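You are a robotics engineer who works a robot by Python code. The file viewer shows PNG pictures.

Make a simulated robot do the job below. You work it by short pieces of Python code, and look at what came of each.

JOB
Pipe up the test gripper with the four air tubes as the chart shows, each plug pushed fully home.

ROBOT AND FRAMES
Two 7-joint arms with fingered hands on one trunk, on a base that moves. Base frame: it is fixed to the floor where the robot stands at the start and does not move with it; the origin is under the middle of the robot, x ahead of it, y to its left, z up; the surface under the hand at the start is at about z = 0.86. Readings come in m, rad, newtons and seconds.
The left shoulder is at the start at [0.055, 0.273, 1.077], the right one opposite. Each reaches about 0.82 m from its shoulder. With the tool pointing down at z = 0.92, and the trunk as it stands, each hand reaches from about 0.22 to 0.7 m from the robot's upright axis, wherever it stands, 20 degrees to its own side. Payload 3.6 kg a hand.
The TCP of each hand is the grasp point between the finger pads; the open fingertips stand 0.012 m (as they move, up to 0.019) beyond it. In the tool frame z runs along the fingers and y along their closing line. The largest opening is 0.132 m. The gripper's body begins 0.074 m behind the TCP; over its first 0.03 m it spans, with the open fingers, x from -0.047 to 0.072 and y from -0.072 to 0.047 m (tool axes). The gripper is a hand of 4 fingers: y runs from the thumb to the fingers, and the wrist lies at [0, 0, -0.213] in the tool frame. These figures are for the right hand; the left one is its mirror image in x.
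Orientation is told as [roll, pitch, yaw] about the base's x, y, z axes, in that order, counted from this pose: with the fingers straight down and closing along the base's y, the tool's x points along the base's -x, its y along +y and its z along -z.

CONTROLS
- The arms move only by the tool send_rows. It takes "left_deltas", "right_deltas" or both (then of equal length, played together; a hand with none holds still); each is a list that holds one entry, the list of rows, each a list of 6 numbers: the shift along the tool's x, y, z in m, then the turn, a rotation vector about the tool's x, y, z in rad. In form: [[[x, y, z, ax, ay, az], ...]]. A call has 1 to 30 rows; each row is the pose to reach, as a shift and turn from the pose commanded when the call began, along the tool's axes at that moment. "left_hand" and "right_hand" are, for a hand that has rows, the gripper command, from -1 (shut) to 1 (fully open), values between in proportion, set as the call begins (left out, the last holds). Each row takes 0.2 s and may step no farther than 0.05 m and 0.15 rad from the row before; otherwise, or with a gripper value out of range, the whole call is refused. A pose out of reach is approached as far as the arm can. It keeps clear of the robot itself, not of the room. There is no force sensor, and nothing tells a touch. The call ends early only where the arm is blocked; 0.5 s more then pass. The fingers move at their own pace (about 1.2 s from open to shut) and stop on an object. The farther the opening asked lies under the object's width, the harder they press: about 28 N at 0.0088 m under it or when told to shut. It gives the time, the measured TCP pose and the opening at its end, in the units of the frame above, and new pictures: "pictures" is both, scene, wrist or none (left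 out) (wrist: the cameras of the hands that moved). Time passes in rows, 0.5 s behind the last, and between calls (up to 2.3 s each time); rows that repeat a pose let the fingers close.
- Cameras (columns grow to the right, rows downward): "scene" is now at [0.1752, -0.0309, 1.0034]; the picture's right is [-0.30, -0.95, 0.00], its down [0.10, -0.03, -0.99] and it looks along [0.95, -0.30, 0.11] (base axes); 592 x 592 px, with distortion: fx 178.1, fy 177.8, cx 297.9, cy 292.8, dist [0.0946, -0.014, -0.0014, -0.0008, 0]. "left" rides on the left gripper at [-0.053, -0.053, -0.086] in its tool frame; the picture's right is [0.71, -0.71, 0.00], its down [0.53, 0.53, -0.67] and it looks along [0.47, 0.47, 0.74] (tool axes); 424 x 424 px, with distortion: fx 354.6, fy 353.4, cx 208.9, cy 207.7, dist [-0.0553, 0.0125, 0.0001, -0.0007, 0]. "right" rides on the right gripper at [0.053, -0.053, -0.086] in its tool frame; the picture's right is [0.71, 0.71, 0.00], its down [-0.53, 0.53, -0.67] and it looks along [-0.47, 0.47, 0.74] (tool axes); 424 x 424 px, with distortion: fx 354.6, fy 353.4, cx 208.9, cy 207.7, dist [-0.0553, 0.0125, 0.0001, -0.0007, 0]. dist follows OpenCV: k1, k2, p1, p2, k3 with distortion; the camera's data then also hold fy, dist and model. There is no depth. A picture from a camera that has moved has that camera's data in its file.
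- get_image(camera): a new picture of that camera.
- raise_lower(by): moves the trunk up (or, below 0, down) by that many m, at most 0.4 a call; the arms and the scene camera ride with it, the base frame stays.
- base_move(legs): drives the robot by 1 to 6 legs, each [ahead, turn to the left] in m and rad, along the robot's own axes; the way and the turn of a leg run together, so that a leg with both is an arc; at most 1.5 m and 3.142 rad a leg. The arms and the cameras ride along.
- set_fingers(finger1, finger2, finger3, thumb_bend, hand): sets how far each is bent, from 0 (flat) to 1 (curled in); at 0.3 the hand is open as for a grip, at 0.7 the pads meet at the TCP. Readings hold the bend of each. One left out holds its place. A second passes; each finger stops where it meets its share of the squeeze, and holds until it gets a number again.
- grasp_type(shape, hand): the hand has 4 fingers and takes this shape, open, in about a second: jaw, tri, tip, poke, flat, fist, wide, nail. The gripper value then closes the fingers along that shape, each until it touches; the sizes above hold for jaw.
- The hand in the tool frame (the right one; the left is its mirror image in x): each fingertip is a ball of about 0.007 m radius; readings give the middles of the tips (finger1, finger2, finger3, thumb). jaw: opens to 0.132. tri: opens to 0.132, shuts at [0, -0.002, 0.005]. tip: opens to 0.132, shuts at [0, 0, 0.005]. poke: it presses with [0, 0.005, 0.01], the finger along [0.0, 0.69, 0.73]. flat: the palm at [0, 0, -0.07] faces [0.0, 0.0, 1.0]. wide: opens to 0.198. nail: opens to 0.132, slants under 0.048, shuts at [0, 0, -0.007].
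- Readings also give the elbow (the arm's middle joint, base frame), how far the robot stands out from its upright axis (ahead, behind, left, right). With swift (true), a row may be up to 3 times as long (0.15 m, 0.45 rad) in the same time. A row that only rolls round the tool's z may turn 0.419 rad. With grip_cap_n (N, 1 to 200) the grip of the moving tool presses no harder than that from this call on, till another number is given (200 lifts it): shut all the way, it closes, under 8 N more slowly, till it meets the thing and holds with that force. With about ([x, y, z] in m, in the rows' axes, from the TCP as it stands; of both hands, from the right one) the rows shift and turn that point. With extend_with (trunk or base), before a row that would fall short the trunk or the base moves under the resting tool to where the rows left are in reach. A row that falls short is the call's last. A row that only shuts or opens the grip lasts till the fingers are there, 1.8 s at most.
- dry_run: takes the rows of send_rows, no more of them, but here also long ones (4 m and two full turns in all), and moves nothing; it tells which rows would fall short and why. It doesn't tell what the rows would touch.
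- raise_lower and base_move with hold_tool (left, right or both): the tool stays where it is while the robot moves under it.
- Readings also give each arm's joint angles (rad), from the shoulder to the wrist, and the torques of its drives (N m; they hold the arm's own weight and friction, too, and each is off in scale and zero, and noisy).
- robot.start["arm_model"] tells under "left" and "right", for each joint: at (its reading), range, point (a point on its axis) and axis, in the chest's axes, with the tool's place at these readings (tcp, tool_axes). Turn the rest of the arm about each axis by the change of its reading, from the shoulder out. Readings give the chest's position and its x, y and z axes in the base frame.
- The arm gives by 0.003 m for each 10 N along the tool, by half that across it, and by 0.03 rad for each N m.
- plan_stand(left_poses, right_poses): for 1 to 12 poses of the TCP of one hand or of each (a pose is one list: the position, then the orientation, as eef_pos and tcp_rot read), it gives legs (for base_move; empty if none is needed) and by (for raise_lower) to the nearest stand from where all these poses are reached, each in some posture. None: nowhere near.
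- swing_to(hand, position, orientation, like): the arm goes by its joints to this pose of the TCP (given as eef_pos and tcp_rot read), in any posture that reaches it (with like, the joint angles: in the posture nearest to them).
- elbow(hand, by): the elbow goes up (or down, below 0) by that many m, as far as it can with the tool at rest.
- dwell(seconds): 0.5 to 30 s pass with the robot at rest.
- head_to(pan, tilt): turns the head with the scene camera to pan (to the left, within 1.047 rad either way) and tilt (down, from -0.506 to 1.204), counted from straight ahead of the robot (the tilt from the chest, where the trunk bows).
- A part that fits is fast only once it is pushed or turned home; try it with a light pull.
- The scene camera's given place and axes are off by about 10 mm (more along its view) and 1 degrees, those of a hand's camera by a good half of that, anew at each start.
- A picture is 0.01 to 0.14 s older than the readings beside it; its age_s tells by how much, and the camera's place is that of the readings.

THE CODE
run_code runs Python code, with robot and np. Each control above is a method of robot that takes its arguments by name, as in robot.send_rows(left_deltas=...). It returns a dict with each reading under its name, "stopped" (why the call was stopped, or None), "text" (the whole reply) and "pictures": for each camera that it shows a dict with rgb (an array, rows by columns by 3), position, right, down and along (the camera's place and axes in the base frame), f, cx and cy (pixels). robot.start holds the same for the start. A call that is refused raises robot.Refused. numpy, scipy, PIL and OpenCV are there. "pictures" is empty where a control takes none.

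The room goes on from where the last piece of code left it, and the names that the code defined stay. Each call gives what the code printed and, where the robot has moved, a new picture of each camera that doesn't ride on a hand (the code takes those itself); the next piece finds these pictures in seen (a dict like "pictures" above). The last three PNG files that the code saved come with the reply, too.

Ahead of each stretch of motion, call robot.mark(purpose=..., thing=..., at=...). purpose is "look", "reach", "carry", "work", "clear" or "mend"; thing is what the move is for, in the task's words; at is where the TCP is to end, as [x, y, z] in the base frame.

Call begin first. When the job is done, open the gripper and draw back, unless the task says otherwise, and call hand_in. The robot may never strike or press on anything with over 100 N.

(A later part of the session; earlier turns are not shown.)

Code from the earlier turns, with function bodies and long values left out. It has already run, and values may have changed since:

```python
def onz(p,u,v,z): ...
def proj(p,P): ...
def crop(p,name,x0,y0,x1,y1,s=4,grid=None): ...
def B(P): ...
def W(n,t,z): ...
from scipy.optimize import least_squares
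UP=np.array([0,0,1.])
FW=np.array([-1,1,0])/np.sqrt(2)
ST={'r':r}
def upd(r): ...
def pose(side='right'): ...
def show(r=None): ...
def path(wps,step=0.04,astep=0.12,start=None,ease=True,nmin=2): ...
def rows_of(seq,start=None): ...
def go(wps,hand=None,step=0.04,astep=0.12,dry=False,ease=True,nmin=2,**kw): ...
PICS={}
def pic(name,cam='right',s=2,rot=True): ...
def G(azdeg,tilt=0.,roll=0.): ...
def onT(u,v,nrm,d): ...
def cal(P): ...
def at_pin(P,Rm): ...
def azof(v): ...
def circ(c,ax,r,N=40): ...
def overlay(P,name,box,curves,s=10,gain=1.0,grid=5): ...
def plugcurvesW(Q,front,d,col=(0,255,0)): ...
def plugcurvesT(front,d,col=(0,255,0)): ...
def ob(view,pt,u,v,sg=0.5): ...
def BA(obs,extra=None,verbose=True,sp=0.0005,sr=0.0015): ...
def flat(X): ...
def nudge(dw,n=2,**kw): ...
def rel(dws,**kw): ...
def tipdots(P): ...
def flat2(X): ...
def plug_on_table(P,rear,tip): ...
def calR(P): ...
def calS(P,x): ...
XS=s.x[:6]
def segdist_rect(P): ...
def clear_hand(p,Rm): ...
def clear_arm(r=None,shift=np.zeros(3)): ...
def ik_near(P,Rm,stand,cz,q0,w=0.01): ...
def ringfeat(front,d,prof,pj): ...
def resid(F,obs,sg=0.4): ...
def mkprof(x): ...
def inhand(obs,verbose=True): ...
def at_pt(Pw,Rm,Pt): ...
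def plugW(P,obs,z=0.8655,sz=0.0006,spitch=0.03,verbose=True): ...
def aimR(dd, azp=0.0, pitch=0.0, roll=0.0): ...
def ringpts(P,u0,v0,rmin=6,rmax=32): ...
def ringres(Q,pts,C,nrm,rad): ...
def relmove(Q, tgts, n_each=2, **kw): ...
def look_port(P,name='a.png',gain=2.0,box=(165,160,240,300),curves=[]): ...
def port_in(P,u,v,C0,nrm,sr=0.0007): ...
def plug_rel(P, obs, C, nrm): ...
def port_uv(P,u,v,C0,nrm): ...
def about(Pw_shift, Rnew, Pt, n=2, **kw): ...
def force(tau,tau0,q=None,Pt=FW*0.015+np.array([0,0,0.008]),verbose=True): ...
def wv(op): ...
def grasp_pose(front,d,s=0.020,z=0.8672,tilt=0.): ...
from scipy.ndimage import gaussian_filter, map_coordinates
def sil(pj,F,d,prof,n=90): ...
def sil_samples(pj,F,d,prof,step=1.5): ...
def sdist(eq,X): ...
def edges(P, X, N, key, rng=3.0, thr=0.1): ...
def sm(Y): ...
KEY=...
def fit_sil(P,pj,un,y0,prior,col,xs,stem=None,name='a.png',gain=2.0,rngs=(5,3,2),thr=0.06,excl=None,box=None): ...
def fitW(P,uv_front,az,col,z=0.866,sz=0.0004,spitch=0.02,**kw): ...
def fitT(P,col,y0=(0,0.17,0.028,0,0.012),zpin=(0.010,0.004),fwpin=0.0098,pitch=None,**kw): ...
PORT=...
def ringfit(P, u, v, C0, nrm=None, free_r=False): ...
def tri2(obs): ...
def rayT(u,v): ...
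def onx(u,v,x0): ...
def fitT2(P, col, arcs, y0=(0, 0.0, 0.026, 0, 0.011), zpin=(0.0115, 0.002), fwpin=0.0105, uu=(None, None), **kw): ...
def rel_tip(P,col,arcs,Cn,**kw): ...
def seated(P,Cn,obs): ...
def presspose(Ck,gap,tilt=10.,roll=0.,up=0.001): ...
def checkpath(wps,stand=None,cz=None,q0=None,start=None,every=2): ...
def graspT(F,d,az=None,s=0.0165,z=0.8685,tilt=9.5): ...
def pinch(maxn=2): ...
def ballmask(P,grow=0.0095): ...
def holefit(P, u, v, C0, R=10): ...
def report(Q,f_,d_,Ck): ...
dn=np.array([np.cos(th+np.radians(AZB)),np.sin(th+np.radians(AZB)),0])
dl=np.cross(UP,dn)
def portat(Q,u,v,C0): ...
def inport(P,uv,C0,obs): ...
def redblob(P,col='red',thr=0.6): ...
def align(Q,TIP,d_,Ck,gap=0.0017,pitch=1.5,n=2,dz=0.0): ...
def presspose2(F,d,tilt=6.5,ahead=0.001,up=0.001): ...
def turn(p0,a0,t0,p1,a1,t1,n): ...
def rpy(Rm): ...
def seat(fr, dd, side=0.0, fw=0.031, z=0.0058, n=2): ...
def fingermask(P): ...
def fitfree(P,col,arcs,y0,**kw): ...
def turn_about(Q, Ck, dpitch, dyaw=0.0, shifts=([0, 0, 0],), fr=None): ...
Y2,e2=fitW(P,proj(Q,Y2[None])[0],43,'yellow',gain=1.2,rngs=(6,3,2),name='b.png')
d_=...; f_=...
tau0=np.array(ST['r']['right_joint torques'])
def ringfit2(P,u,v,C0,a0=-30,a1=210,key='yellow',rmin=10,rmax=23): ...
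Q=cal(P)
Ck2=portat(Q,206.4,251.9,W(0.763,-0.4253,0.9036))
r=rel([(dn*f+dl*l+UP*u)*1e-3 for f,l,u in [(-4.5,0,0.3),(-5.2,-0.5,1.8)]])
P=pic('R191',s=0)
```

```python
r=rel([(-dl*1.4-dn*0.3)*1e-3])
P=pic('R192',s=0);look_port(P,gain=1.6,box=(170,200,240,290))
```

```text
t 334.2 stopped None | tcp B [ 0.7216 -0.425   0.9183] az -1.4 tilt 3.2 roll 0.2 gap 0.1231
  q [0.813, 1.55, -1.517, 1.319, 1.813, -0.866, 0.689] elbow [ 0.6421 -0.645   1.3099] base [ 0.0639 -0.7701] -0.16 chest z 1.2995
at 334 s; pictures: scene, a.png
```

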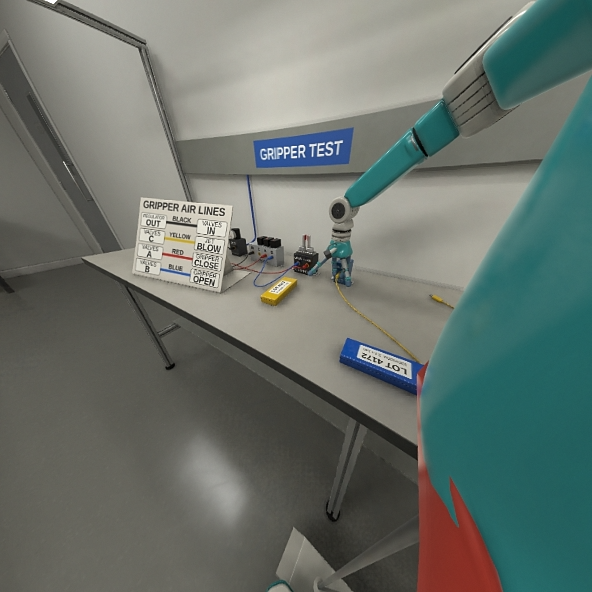

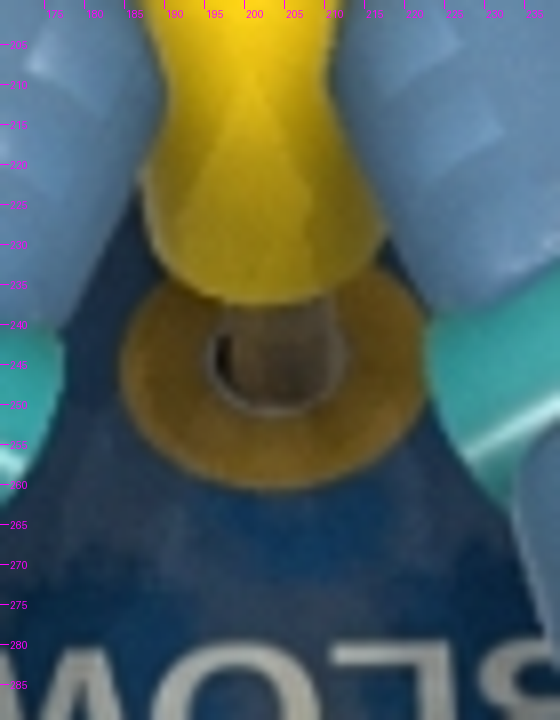

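```python
r=rel([(dn*f+dl*l+UP*u)*1e-3 for f,l,u in [(1.0,-0.3,-0.7),(3.5,-0.5,-0.6),(7,-0.8,-0.2)]])
force(r['right_joint torques'],tau0)
P=pic('R193',s=0);look_port(P,gain=1.6,box=(165,160,240,290))
```

```text
t 335.0 stopped None | tcp B [ 0.7237 -0.4252  0.9173] az -1.4 tilt 3.1 roll 0.2 gap 0.1231
  q [0.806, 1.546, -1.511, 1.299, 1.831, -0.869, 0.663] elbow [ 0.644  -0.6445  1.3076] base [ 0.0639 -0.7701] -0.16 chest z 1.2995
force on plug fwd/left/up [ 3.1 -0.4  0.5] resid [-0.8  0.7  0.1  0.2  0.   0.   0. ]
at 335 s; pictures: scene, a.png
```

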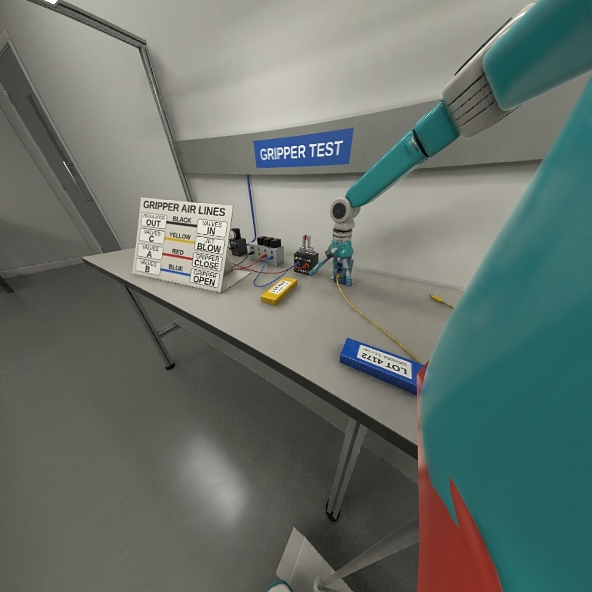

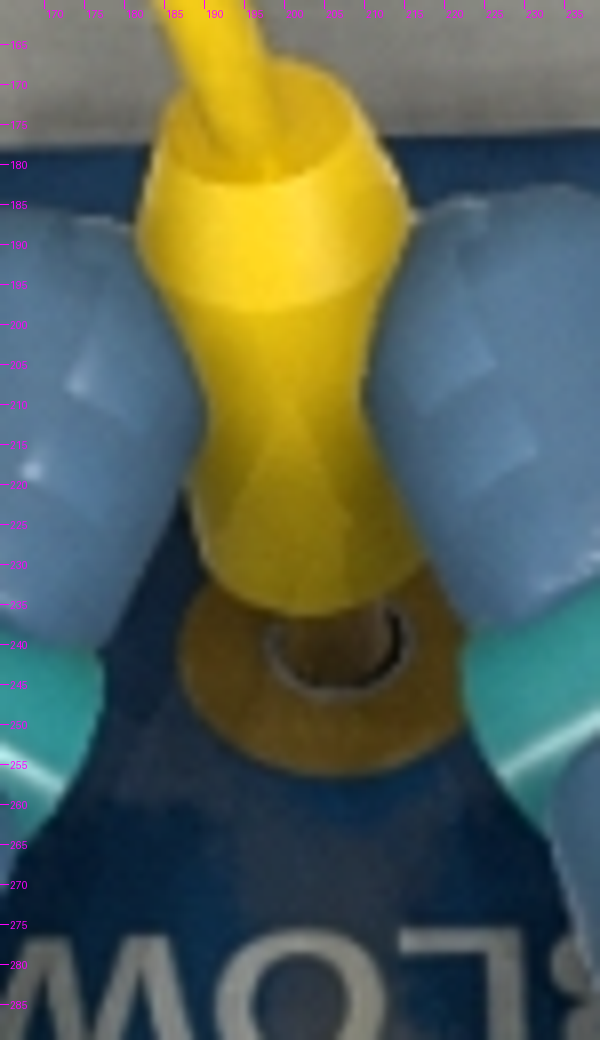

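```python
Q=cal(P)
print('foot',B(onz(Q,170,177.8,0.8603)),B(onz(Q,235,175.8,0.8603)))
f_,d_=fitfree(P,'yellow',(182.5,198.4,236.2),(0.06,0.05,0.027,0,0.014),gain=1.2)
Q,Ck,F,d=inport(P,(206.6,239.3),W(0.763,-0.4245,0.9036),[(182.5,184.8,209.5),(198.4,181.6,216),(236.2,None,None)])
TIP=report(Q,f_,d_,Ck)
```

```text
foot [ 0.7644 -0.4435  0.8603] [ 0.7641 -0.4093  0.8603]
edge pts 24 rms px 0.18 mean 0.01 sd [0.0092 0.0149 0.0012 0.0002 0.001 ]
yaw 5.5 level at 3.9 front fw/side/z [0.0258 0.0007 0.0134]
gap mm 10.6 +- 0.6 off left/up mm [-0.12  0.41] yaw(left) 2.7 pitch(up) -1.1 chi2 18.3
port [ 0.763  -0.4244  0.9041] front in hand fw/side/z [0.0272 0.0005 0.015 ] tcp to face 0.0385
tcp [ 0.7245 -0.4251  0.9183] port [ 0.763  -0.4244  0.9041] | tip-port fwd/left/up mm [0.9 0.4 2. ] plug yaw 4.2 pitch -0.8
at 335 s; pictures: a.png
```

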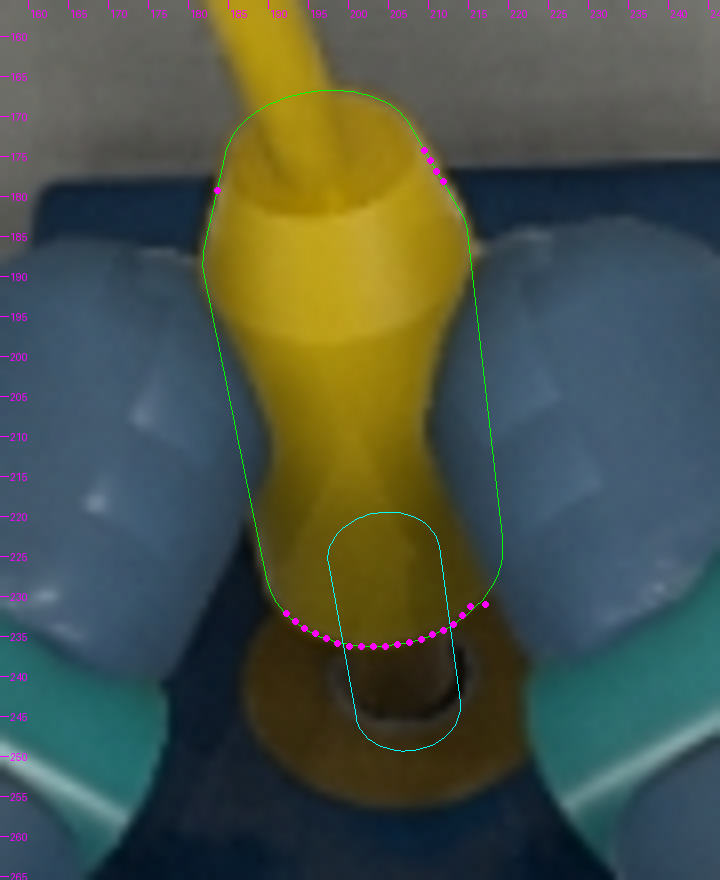

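```python
r=rel([(dn*f+dl*l+UP*u)*1e-3 for f,l,u in [(0.8,1.1,0),(3.5,1.1,0.2),(7,1.0,0.5)]])
force(r['right_joint torques'],tau0)
P=pic('R194',s=0);look_port(P,gain=1.6,box=(165,160,240,290))
```

```text
t 336.0 stopped None | tcp B [ 0.7307 -0.4242  0.9188] az -1.4 tilt 3.0 roll -0.1 gap 0.1231
  q [0.801, 1.538, -1.503, 1.262, 1.852, -0.881, 0.627] elbow [ 0.6429 -0.6435  1.3057] base [ 0.0639 -0.7701] -0.16 chest z 1.3004
force on plug fwd/left/up [ 7.8  0.5 -0.3] resid [-0.9 -0.   0.3 -0.1  0.  -0.  -0. ]
at 336 s; pictures: scene, a.png
```

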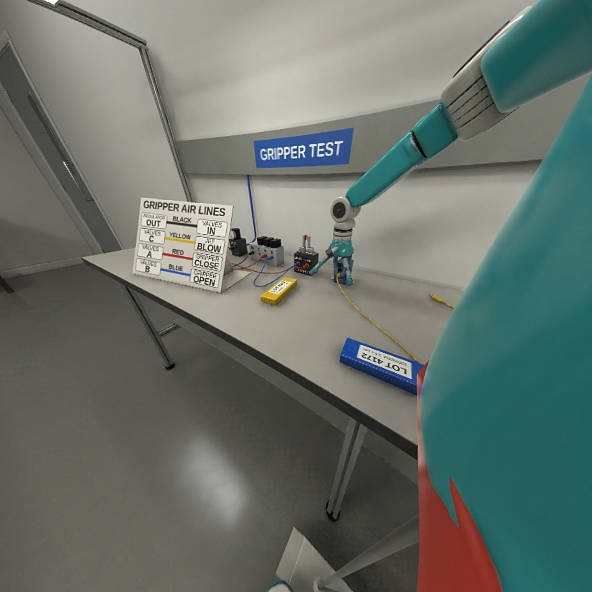

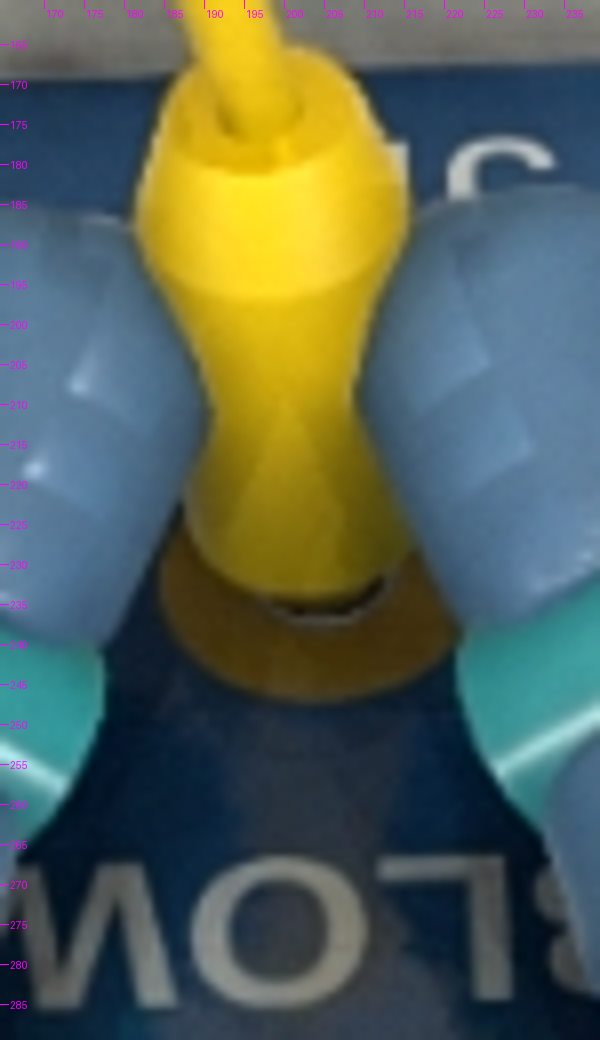

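```python
Q,Ck,F,d=inport(P,(204.5,230.3),W(0.763,-0.4245,0.9036),[(181.2,185,209.5),(196.8,181.4,215.8),(234.3,None,None)])
robot.mark(purpose='reach',thing='deeper grip on the yellow plug in jet BLOW',at=[float(x) for x in W(0.725,-0.4245,0.908)])
st=(Q['pa'],Q['Ra']);PIN=FW*0.0100+np.array([0,0,0.014]);pin=Q['pa']+Q['Ra']@PIN
a=at_pt(pin-dn*0.0045,G(-0.8,6.0),PIN)
upd(robot.send_rows(right_deltas=[rows_of([a],st)]));show();force(ST['r']['right_joint torques'],tau0)
r=upd(robot.set_fingers(finger2=0.595,finger3=0.595,hand='right'));show();T=np.array(r['right_fingertips']);rho=np.hypot(T[1:3,0],T[1:3,1]);print(rho)
P=pic('R195',s=0);look_port(P,'a.png',1.4,(160,150,245,290))
```

```text
gap mm 5.6 +- 0.5 off left/up mm [-0.12  0.32] yaw(left) 1.9 pitch(up) -2.0 chi2 12.2
port [ 0.763  -0.4243  0.9038] front in hand fw/side/z [0.0264 0.0001 0.0153] tcp to face 0.0327
t 336.6 stopped None | tcp B [ 0.7302 -0.4239  0.9186] az -0.8 tilt 6.5 roll 0.1 gap 0.1231
  q [0.822, 1.548, -1.529, 1.328, 1.737, -0.857, 0.74] elbow [ 0.6443 -0.6422  1.3092] base [ 0.0639 -0.7701] -0.16 chest z 1.2997
force on plug fwd/left/up [ 2.1  0.8 -0.6] resid [ 0.3  0.1 -0.1  0.5 -0.2  0.   0. ]
t 337.8 stopped None | tcp B [ 0.73   -0.4238  0.9187] az -0.7 tilt 6.5 roll 0.2 gap 0.1231
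  q [0.822, 1.55, -1.529, 1.332, 1.733, -0.855, 0.74] elbow [ 0.6443 -0.6422  1.3092] base [ 0.0639 -0.7701] -0.16 chest z 1.2997
[0.0284 0.0235]
at 338 s; pictures: scene, a.png
```

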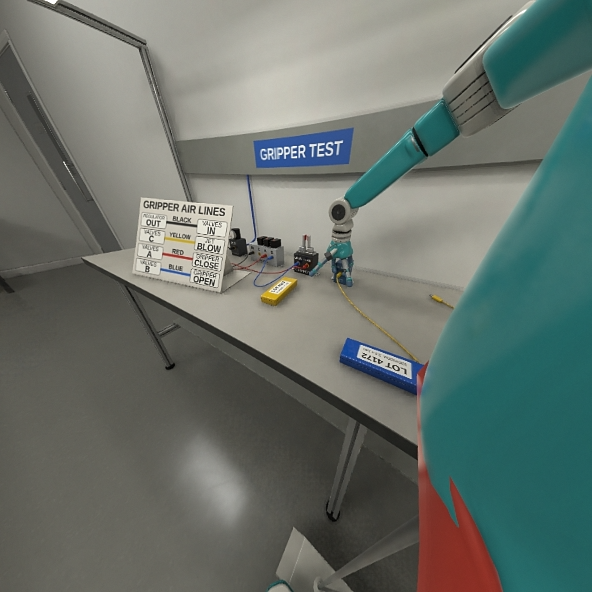

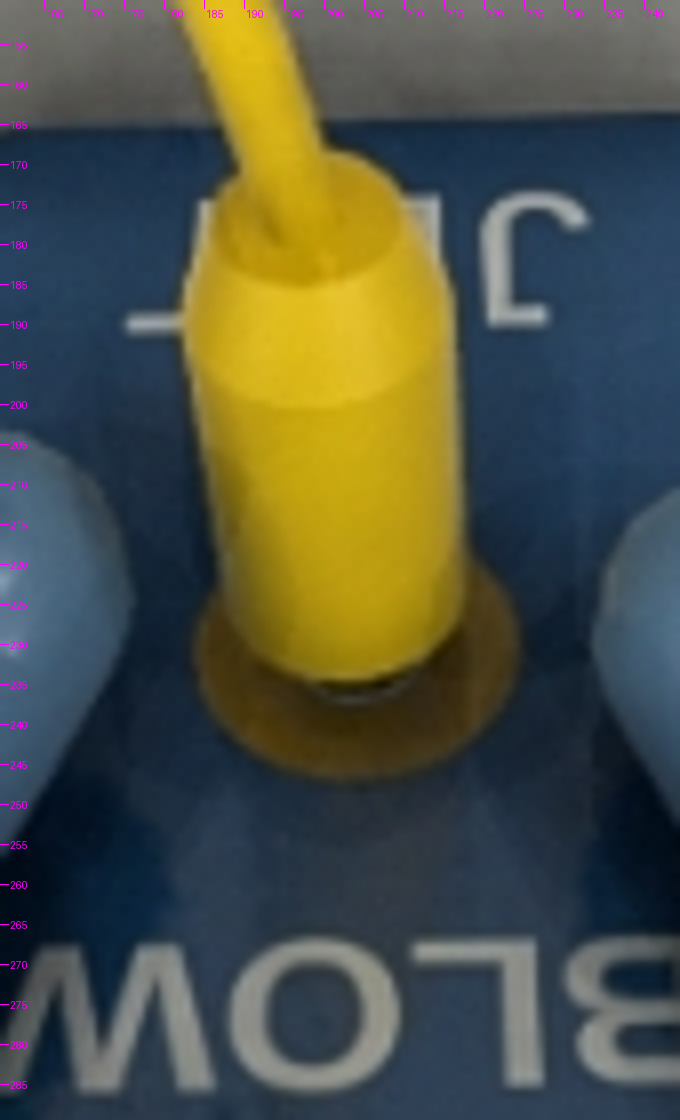

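```python
f_,d_=fitfree(P,'yellow',(185.3,200.4,234.4),(0.05,0.14,0.026,0,0.015),gain=1.2,name='b.png')
Q,Ck,F,d=inport(P,(204.2,230.2),W(0.763,-0.4245,0.9036),[(185.3,185.6,210),(200.4,182.4,216.7),(234.4,None,None)])
Fw=0.5*(F+Q['pa']+Q['Ra']@f_)
pin=Fw-d*0.0180
tg=at_pt(pin,G(0.7,14.5),FW*0.0115+np.array([0,0,0.0072]));print(B(Q['pa']),B(tg[0]))
relmove(Q,[tg],2,astep=0.08)
P=pic('R196',s=0);look_port(P,gain=1.3,box=(165,165,240,295),curves=tipdots(P));print(P['tips'])
```

```text
edge pts 42 rms px 0.46 mean -0.09 sd [0.0077 0.0118 0.0011 0.0001 0.001 ]
yaw 2.7 level at 8.8 front fw/side/z [ 0.0263 -0.0001  0.0153]
gap mm 6.2 +- 0.6 off left/up mm [0.09 0.19] yaw(left) 2.1 pitch(up) -2.8 chi2 5.4
port [ 0.763  -0.4237  0.9054] front in hand fw/side/z [0.0259 0.0002 0.015 ] tcp to face 0.0336
[ 0.7294 -0.4239  0.9179] [ 0.7261 -0.4251  0.9108]
t 338.7 stopped None | tcp B [ 0.7273 -0.4249  0.912 ] az 0.2 tilt 14.4 roll 0.1 gap 0.1231
  q [0.853, 1.545, -1.58, 1.44, 1.464, -0.843, 0.997] elbow [ 0.6437 -0.6414  1.3117] base [ 0.0639 -0.7701] -0.16 chest z 1.2997
[[ 0.0979  0.0002 -0.0114]
 [ 0.      0.0247  0.0048]
 [-0.026  -0.0003  0.0058]
 [ 0.0005 -0.0966 -0.0115]]
at 339 s; pictures: scene, b.png, a.png
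```

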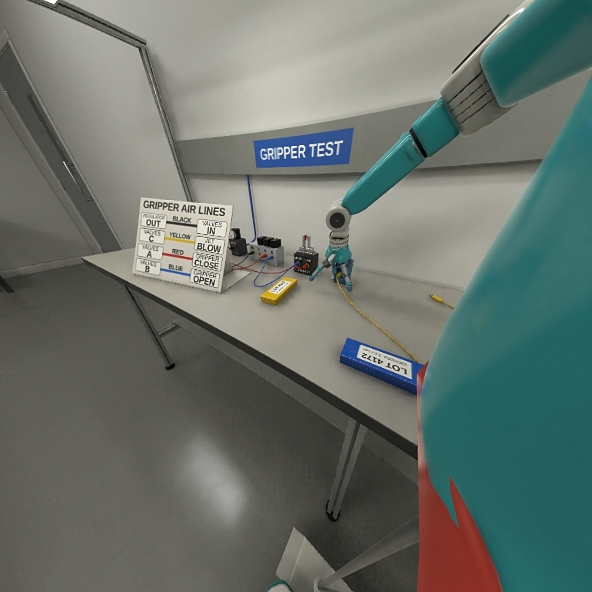

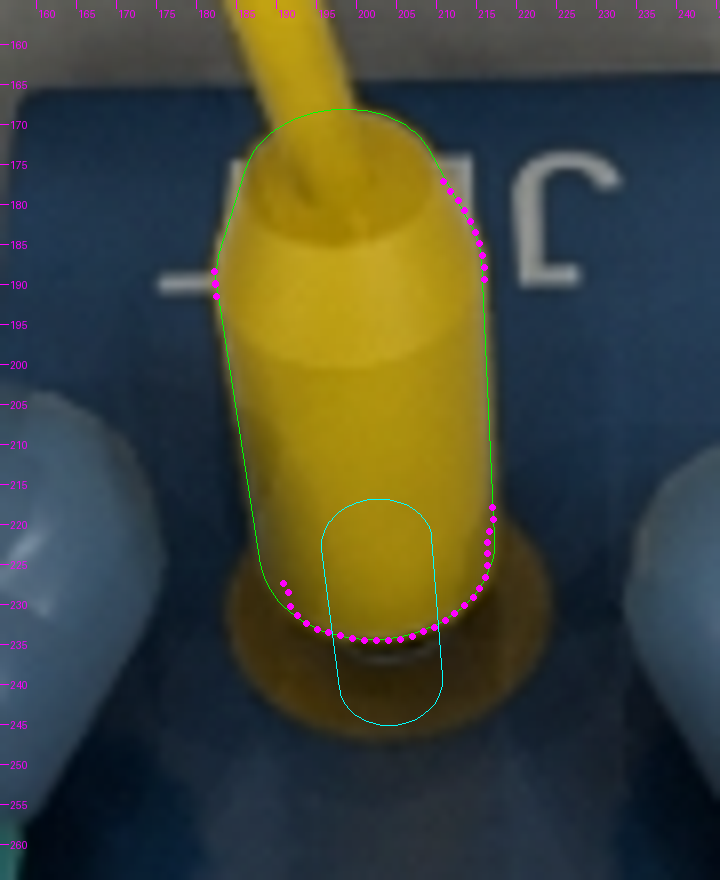

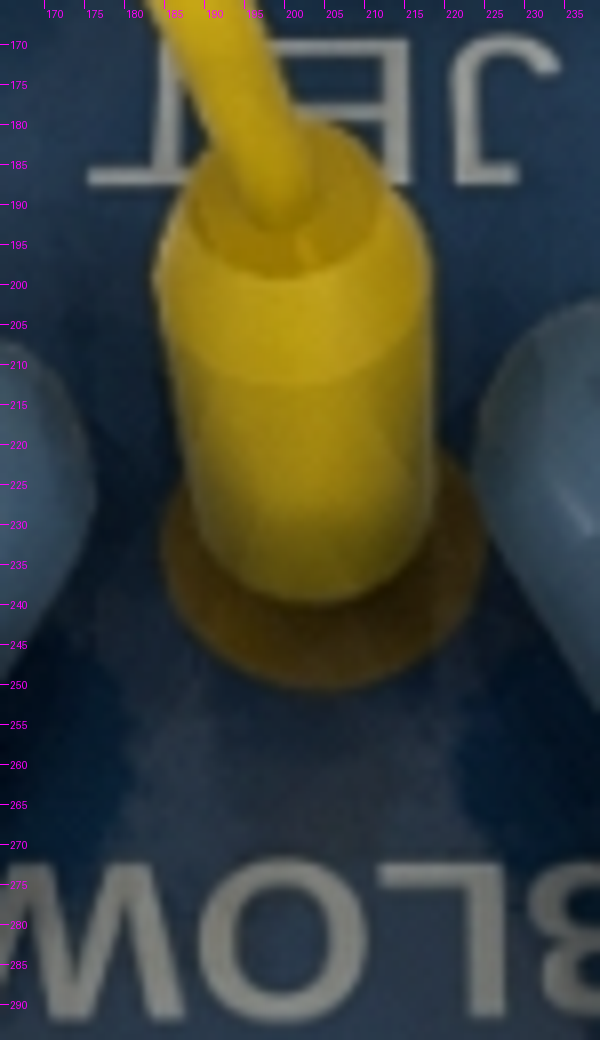

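```python
r=rel([(-dn*1.2+dl*0.5-UP*2.0)*1e-3])
tau0=np.array(ST['r']['right_joint torques'])
P0=pic('R197',s=0);look_port(P0,'b.png',gain=1.3,box=(165,165,240,295))
pinch(1)
force(ST['r']['right_joint torques'],tau0)
P=pic('R198',s=0);look_port(P,gain=1.4,box=(165,165,240,295),curves=tipdots(P))
```

```text
t 339.1 stopped None | tcp B [ 0.7245 -0.4262  0.9104] az 0.2 tilt 14.4 roll 0.1 gap 0.1231
  q [0.85, 1.541, -1.581, 1.442, 1.461, -0.841, 1.004] elbow [ 0.6418 -0.6389  1.3132] base [ 0.0639 -0.7701] -0.16 chest z 1.2997
rho [0.0145 0.0162] z [0.0105 0.0105] tcp z 0.9104
force on plug fwd/left/up [-1.2 -0.7 -0.6] resid [ 0.6 -0.1 -0.2  0.  -0.  -0.  -0. ]
at 340 s; pictures: scene, b.png, a.png
```

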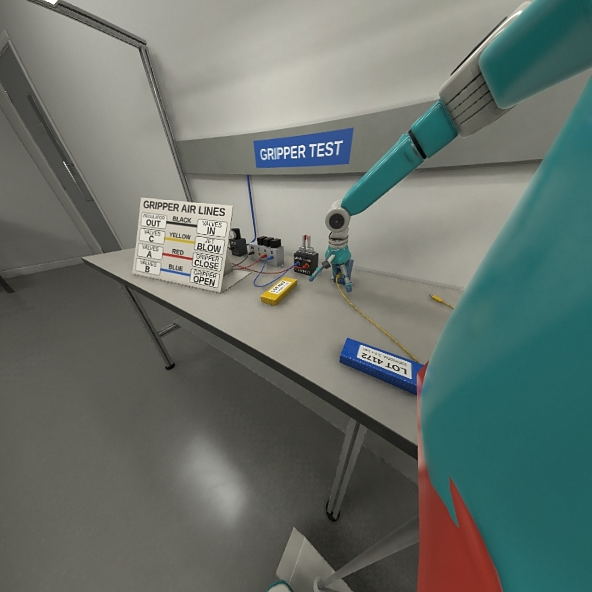

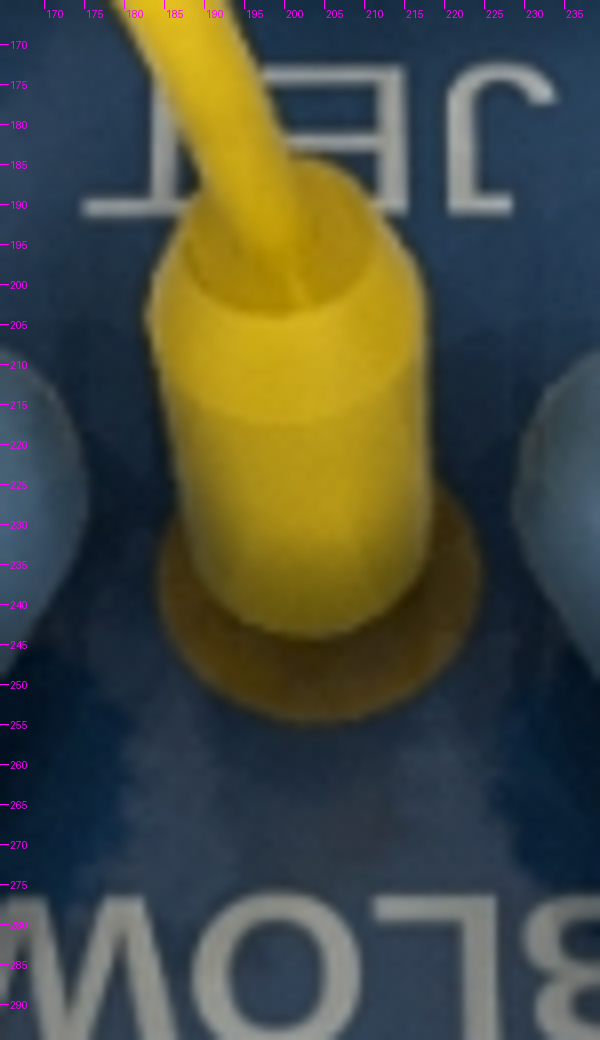

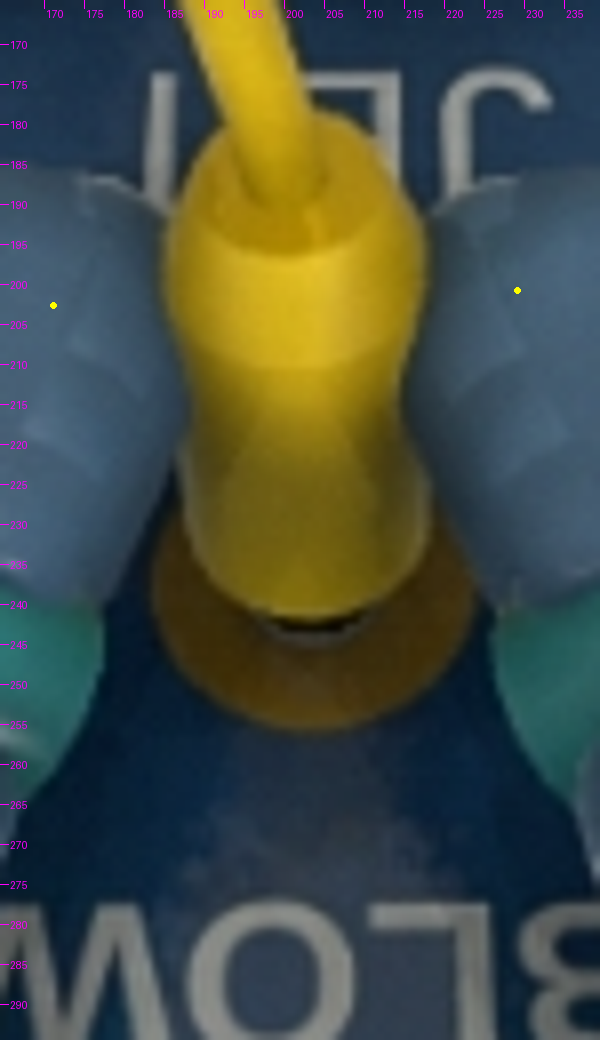

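```python
robot.mark(purpose='work',thing='press the yellow plug home in jet BLOW',at=[float(x) for x in pose()[0]+dn*0.008+UP*0.002])
r=rel([(dn*f+dl*l+UP*u)*1e-3 for f,l,u in [(1.0,0.2,1.1),(4.5,0,2.0),(9,-0.4,2.8),(14,-0.9,3.4),(20,-1.5,3.7)]])
force(r['right_joint torques'],tau0)
P=pic('R199',s=0);look_port(P,gain=1.6,box=(165,160,240,290))
T=np.array(ST['r']['right_fingertips']);print(np.hypot(T[1:3,0],T[1:3,1]))
```

```text
t 341.8 stopped None | tcp B [ 0.7354 -0.4234  0.9118] az 0.5 tilt 13.6 roll 0.0 gap 0.1231
  q [0.838, 1.538, -1.566, 1.386, 1.522, -0.834, 0.918] elbow [ 0.643  -0.6419  1.3062] base [ 0.0639 -0.7701] -0.16 chest z 1.2991
force on plug fwd/left/up [16.5 -0.  -0.6] resid [-0.1 -0.   0.1 -0.4  0.1  0.  -0.1]
[0.0141 0.0149]
at 342 s; pictures: scene, a.png
```

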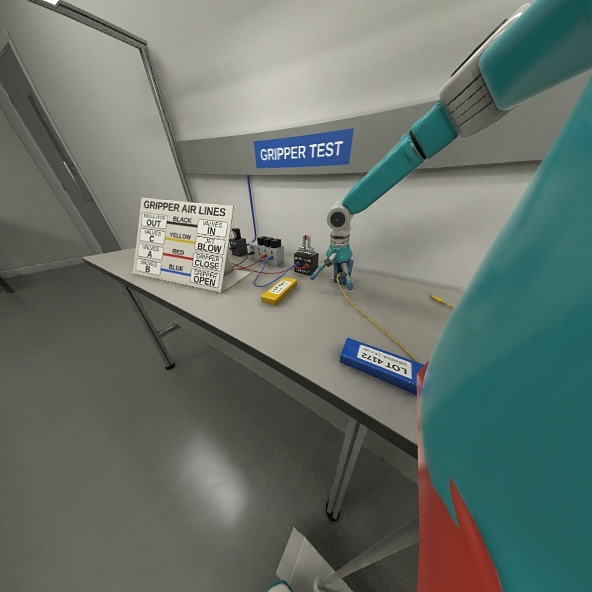

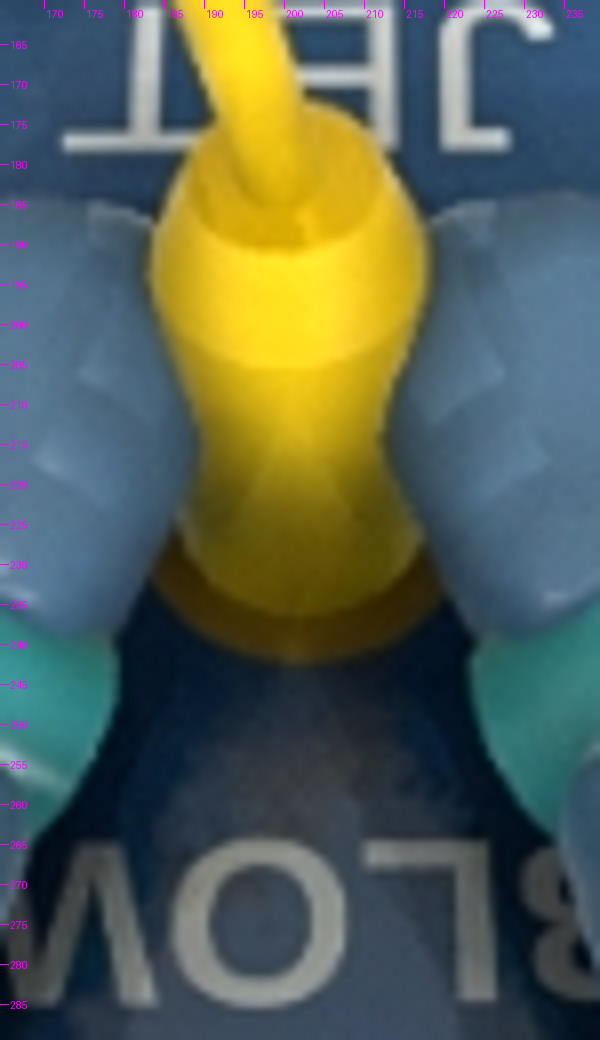

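```python
robot.mark(purpose='work',thing='light pull on the yellow plug in jet BLOW',at=[float(x) for x in pose()[0]-dn*0.004])
r=rel([(dn*f+dl*l+UP*u)*1e-3 for f,l,u in [(1.5,0,0),(-5,0.7,-0.4),(-11,1.5,-1.0),(-16,2.2,-1.5)]])
force(r['right_joint torques'],tau0)
P=pic('R200',s=0);look_port(P,gain=1.6,box=(165,160,240,290))
S=pic('s10','scene',0);crop(S,'b.png',320,250,480,400,6,10)
QS=calS(S,XS)
```

```text
t 342.9 stopped None | tcp B [ 0.7329 -0.4239  0.9113] az 0.1 tilt 14.5 roll 0.0 gap 0.1231
  q [0.843, 1.539, -1.567, 1.417, 1.473, -0.845, 0.977] elbow [ 0.6406 -0.6412  1.3106] base [ 0.0639 -0.7701] -0.16 chest z 1.3
force on plug fwd/left/up [-2.6 -0.7 -2.1] resid [ 1.  -0.6 -0.2 -0.1 -0.  -0.  -0. ]
at 343 s; pictures: scene, a.png, b.png
```

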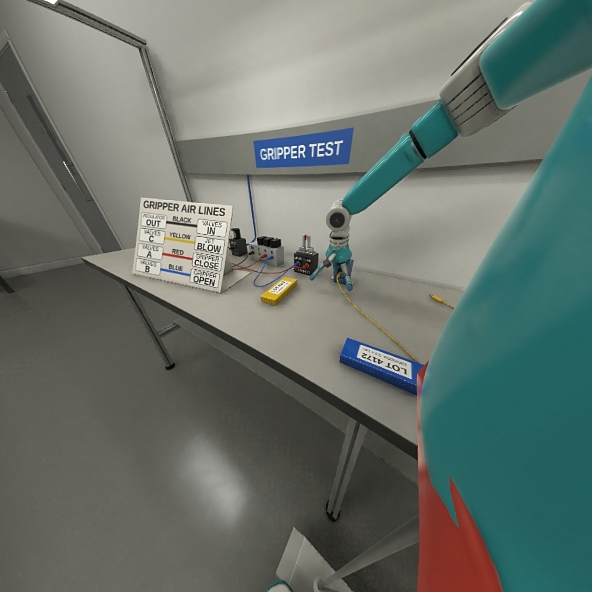

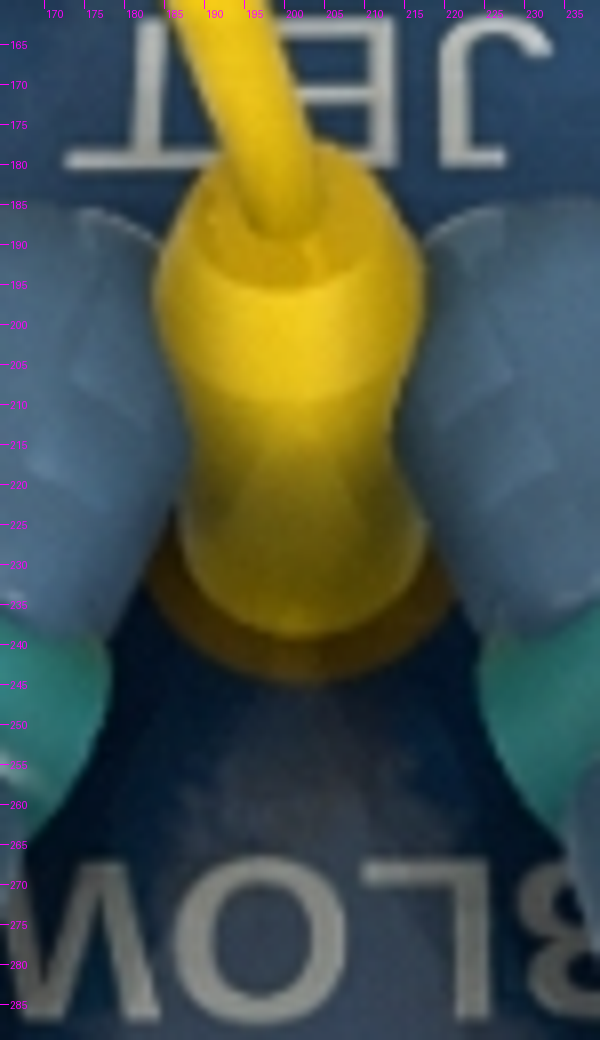

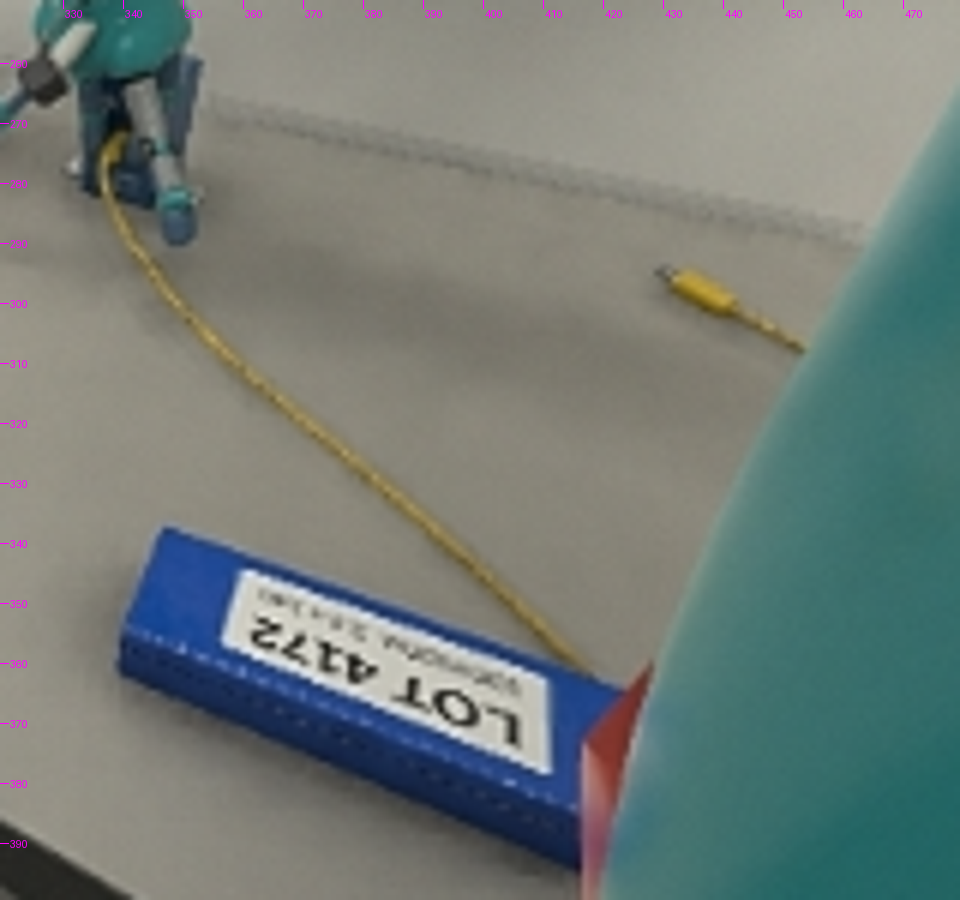

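```python
print('plug 2 now',B(onz(QS,432,296,0.866)),B(onz(QS,442,300.5,0.866)),'was',B(Y2),proj(QS,Y2[None]))
print('tube',[B(onz(QS,*uv,0.8625))[:2].round(3).tolist() for uv in [(355,306),(375,324),(395,341),(417,361)]])
wps=[(W(0.70,-0.435,0.945),G(3,10)),(W(0.715,-0.50,0.95),G(20,8)),(W(0.775,-0.585,0.945),G(42,8))]
robot.mark(purpose='clear',thing='yellow plug in jet BLOW',at=[float(x) for x in wps[-1][0]])
r=upd(robot.set_fingers(finger2=0.6,finger3=0.6,hand='right'));show();T=np.array(r['right_fingertips']);rho=np.hypot(T[1:3,0],T[1:3,1]);print(rho)
P=pic('R201',s=0);look_port(P,gain=1.4,box=(165,160,240,290))
p,Rm=pose();wps=[(p-dn*0.008+UP*0.014,G(0,13))]+wps
for p_,R_ in path(wps,0.03,0.12)[::2]:
    print(B(p_).round(3),[B(p_+R_@np.array(x)).round(3).tolist() for x in [(0,0.024,0.005),(0,0.047,-0.04),(0.1,0,-0.012)]])
```

```text
plug 2 now [ 0.8209 -0.7199  0.866 ] [ 0.8057 -0.7452  0.866 ] was [ 0.8262 -0.7207  0.8659] [[432.3142 295.3715]]
tube [[0.632, -0.53], [0.578, -0.601], [0.54, -0.654], [0.504, -0.7]]
t 344.1 stopped None | tcp B [ 0.7302 -0.4228  0.9101] az 0.2 tilt 14.4 roll 0.1 gap 0.1231
  q [0.843, 1.538, -1.567, 1.421, 1.473, -0.845, 0.979] elbow [ 0.6406 -0.6412  1.3106] base [ 0.0639 -0.7701] -0.16 chest z 1.3
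[0.0232 0.0243]
[ 0.724 -0.423  0.922] [[0.741, -0.406, 0.921], [0.747, -0.389, 0.968], [0.652, -0.352, 0.917]]
[ 0.702 -0.444  0.947] [[0.717, -0.425, 0.945], [0.724, -0.408, 0.992], [0.622, -0.383, 0.947]]
[ 0.714 -0.496  0.95 ] [[0.725, -0.474, 0.947], [0.729, -0.456, 0.994], [0.623, -0.452, 0.952]]
[ 0.735 -0.541  0.949] [[0.742, -0.517, 0.947], [0.742, -0.498, 0.993], [0.638, -0.516, 0.951]]
[ 0.768 -0.578  0.946] [[0.77, -0.553, 0.943], [0.767, -0.535, 0.99], [0.667, -0.57, 0.948]]
at 344 s; pictures: scene, a.png
```

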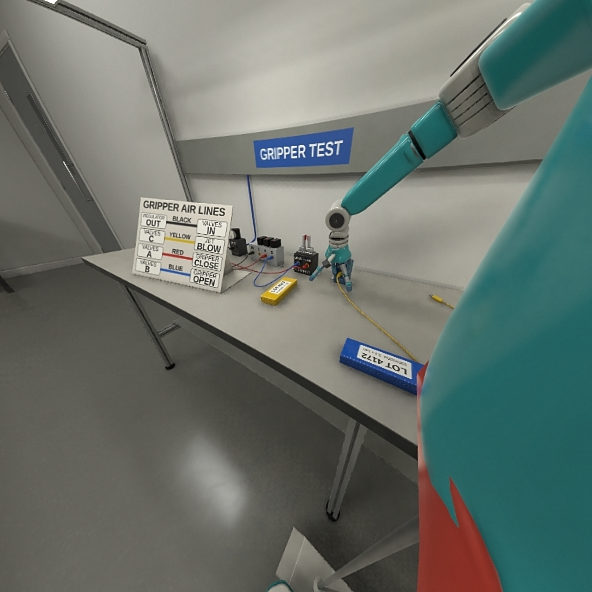

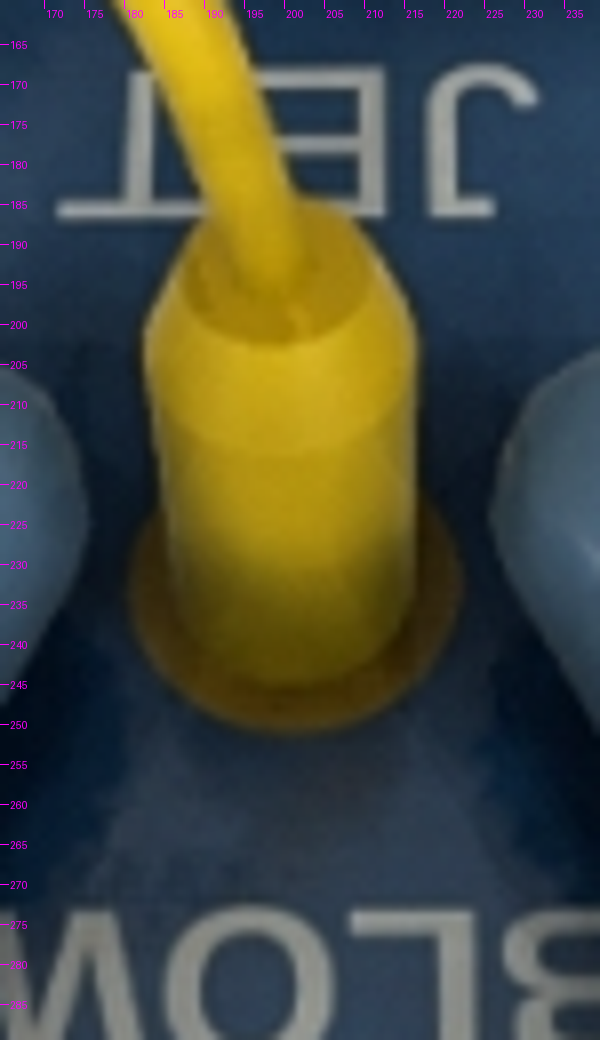

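```python
wps[-1]=(W(0.797,-0.585,0.94),G(44,8))
go(wps,step=0.035)
g2=graspT(Y2,e2,z=0.8672,s=0.0175,tilt=8)
robot.mark(purpose='reach',thing='second plug of the yellow tube',at=[float(x) for x in g2[0]])
r=upd(robot.base_move(legs=[[-0.163,0.0]]));show()
P=pic('R202');Q=cal(P);print(P['tips'])
F,d=fitW(P,proj(Q,Y2[None])[0],44,'yellow',gain=1.2,rngs=(7,4,2))
```

```text
t 346.4 stopped None | tcp B [ 0.7963 -0.5852  0.9395] az 44.0 tilt 8.1 roll -0.2 gap 0.1231
  q [0.579, 1.902, -1.681, 1.522, 2.215, -0.459, -0.586] elbow [ 0.6478 -0.7325  1.3789] base [ 0.0639 -0.7701] -0.16 chest z 1.3
t 348.4 stopped None | tcp B [ 0.7955 -0.7436  0.9408] az 44.0 tilt 8.0 roll -0.3 gap 0.1231
  q [0.579, 1.904, -1.681, 1.525, 2.21, -0.461, -0.581] elbow [ 0.6471 -0.8927  1.3809] base [ 0.0591 -0.9295] -0.39 chest z 1.298
[[ 0.0979  0.0002 -0.0114]
 [ 0.      0.0234  0.0048]
 [-0.023  -0.0003  0.0055]
 [ 0.0005 -0.0966 -0.0115]]
edge pts 74 rms px 0.18 mean 0.15 sd [0.0004 0.0003 0.0006 0.0099 0.0226]
front [ 0.8301 -0.7205  0.8663] az 47.1 pitch 0.5
at 348 s; pictures: scene, R202.png, a.png
```

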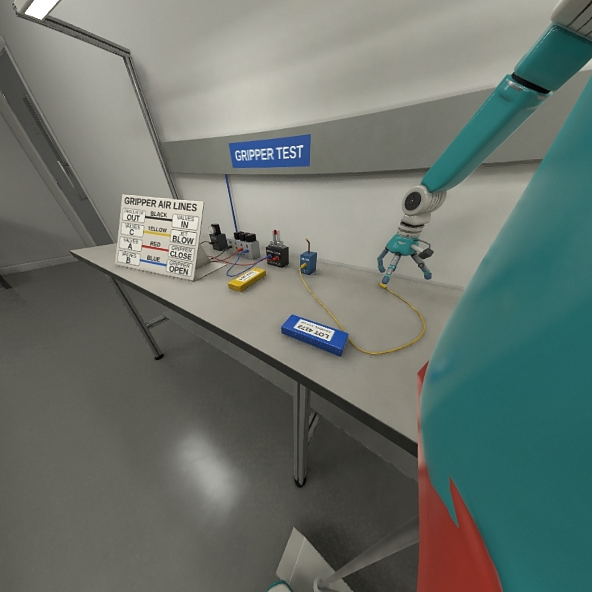

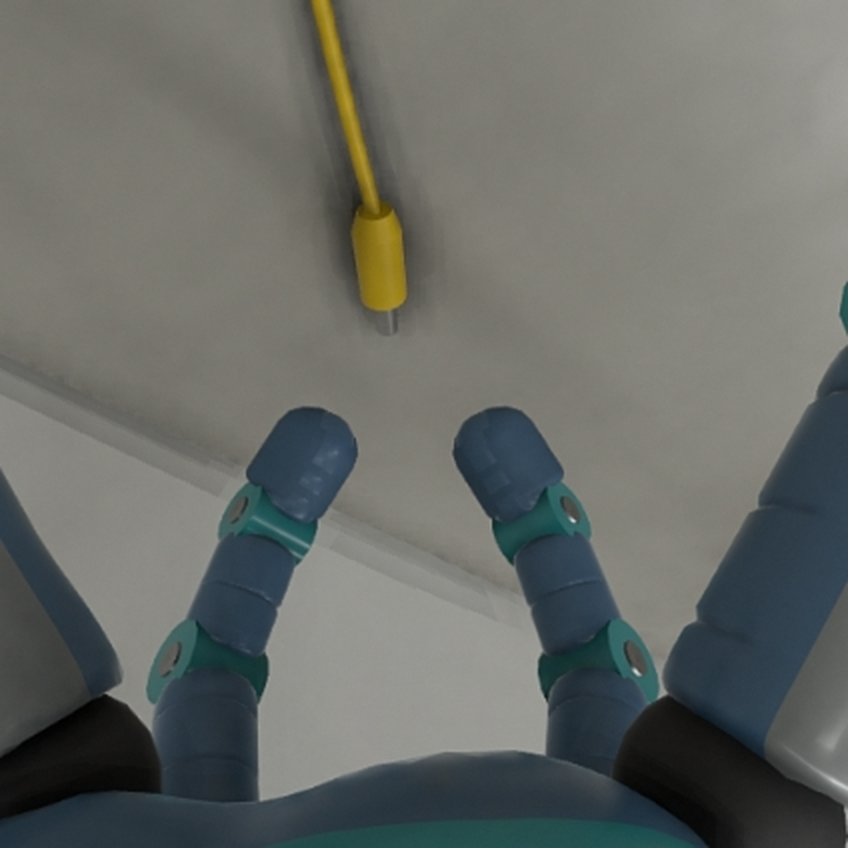

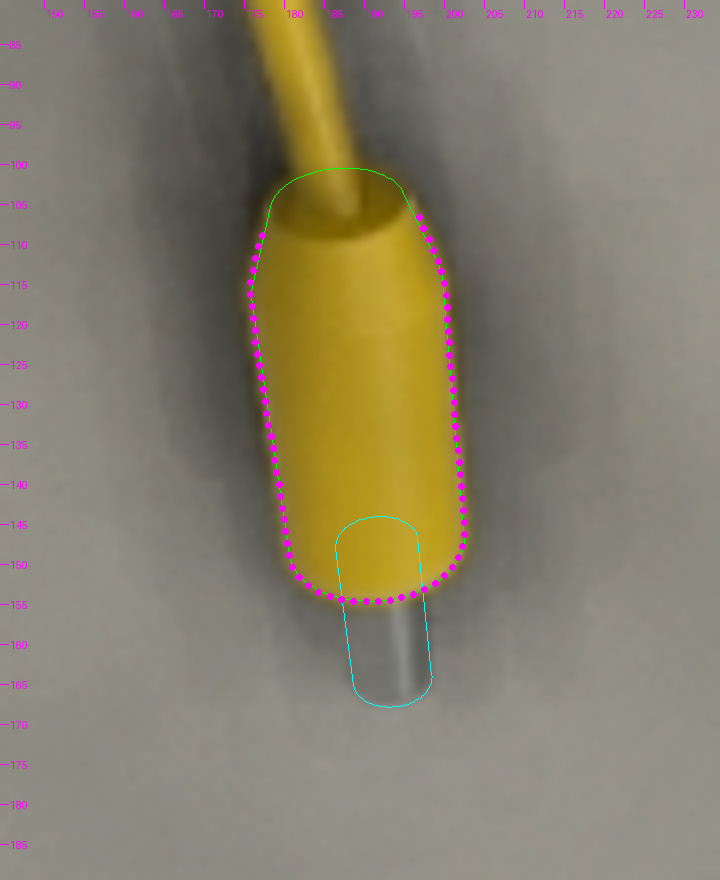

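```python
tg=graspT(F,d,z=0.8672,s=0.0175,tilt=8)
st=(Q['pa'],Q['Ra']);seq=path([(tg[0]+UP*0.007,tg[1])],0.03,0.12,start=st)
r=upd(robot.send_rows(right_deltas=[rows_of(seq,st)]));show()
P=pic('R203');Q=cal(P);print(B(Q['pa']))
fr,dd=fitT(P,'yellow',y0=(0,0.14,0.028,0,0.015),zpin=(0.013,0.01),pitch=(8,1.0),fwpin=0.013,gain=1.2,excl=ballmask(P,0.0075),rngs=(6,4,2))
```

```text
t 350.7 stopped None | tcp B [ 0.8079 -0.7437  0.8774] az 47.0 tilt 8.4 roll 0.1 gap 0.1231
  q [0.449, 1.717, -1.648, 1.323, 2.429, -0.393, -0.84] elbow [ 0.6575 -0.8681  1.3252] base [ 0.0592 -0.9293] -0.27 chest z 1.2986
[ 0.808  -0.7438  0.8769]
edge pts 89 rms px 0.12 mean 0.01 sd [0.0066 0.0154 0.0007 0.0001 0.0007]
yaw -0.2 level at tilt 8.1 front fw/side/z [ 0.0281 -0.0001  0.0149] axis at pinch side/z -0.0 0.0128
at 351 s; pictures: scene, R203.png, a.png
```

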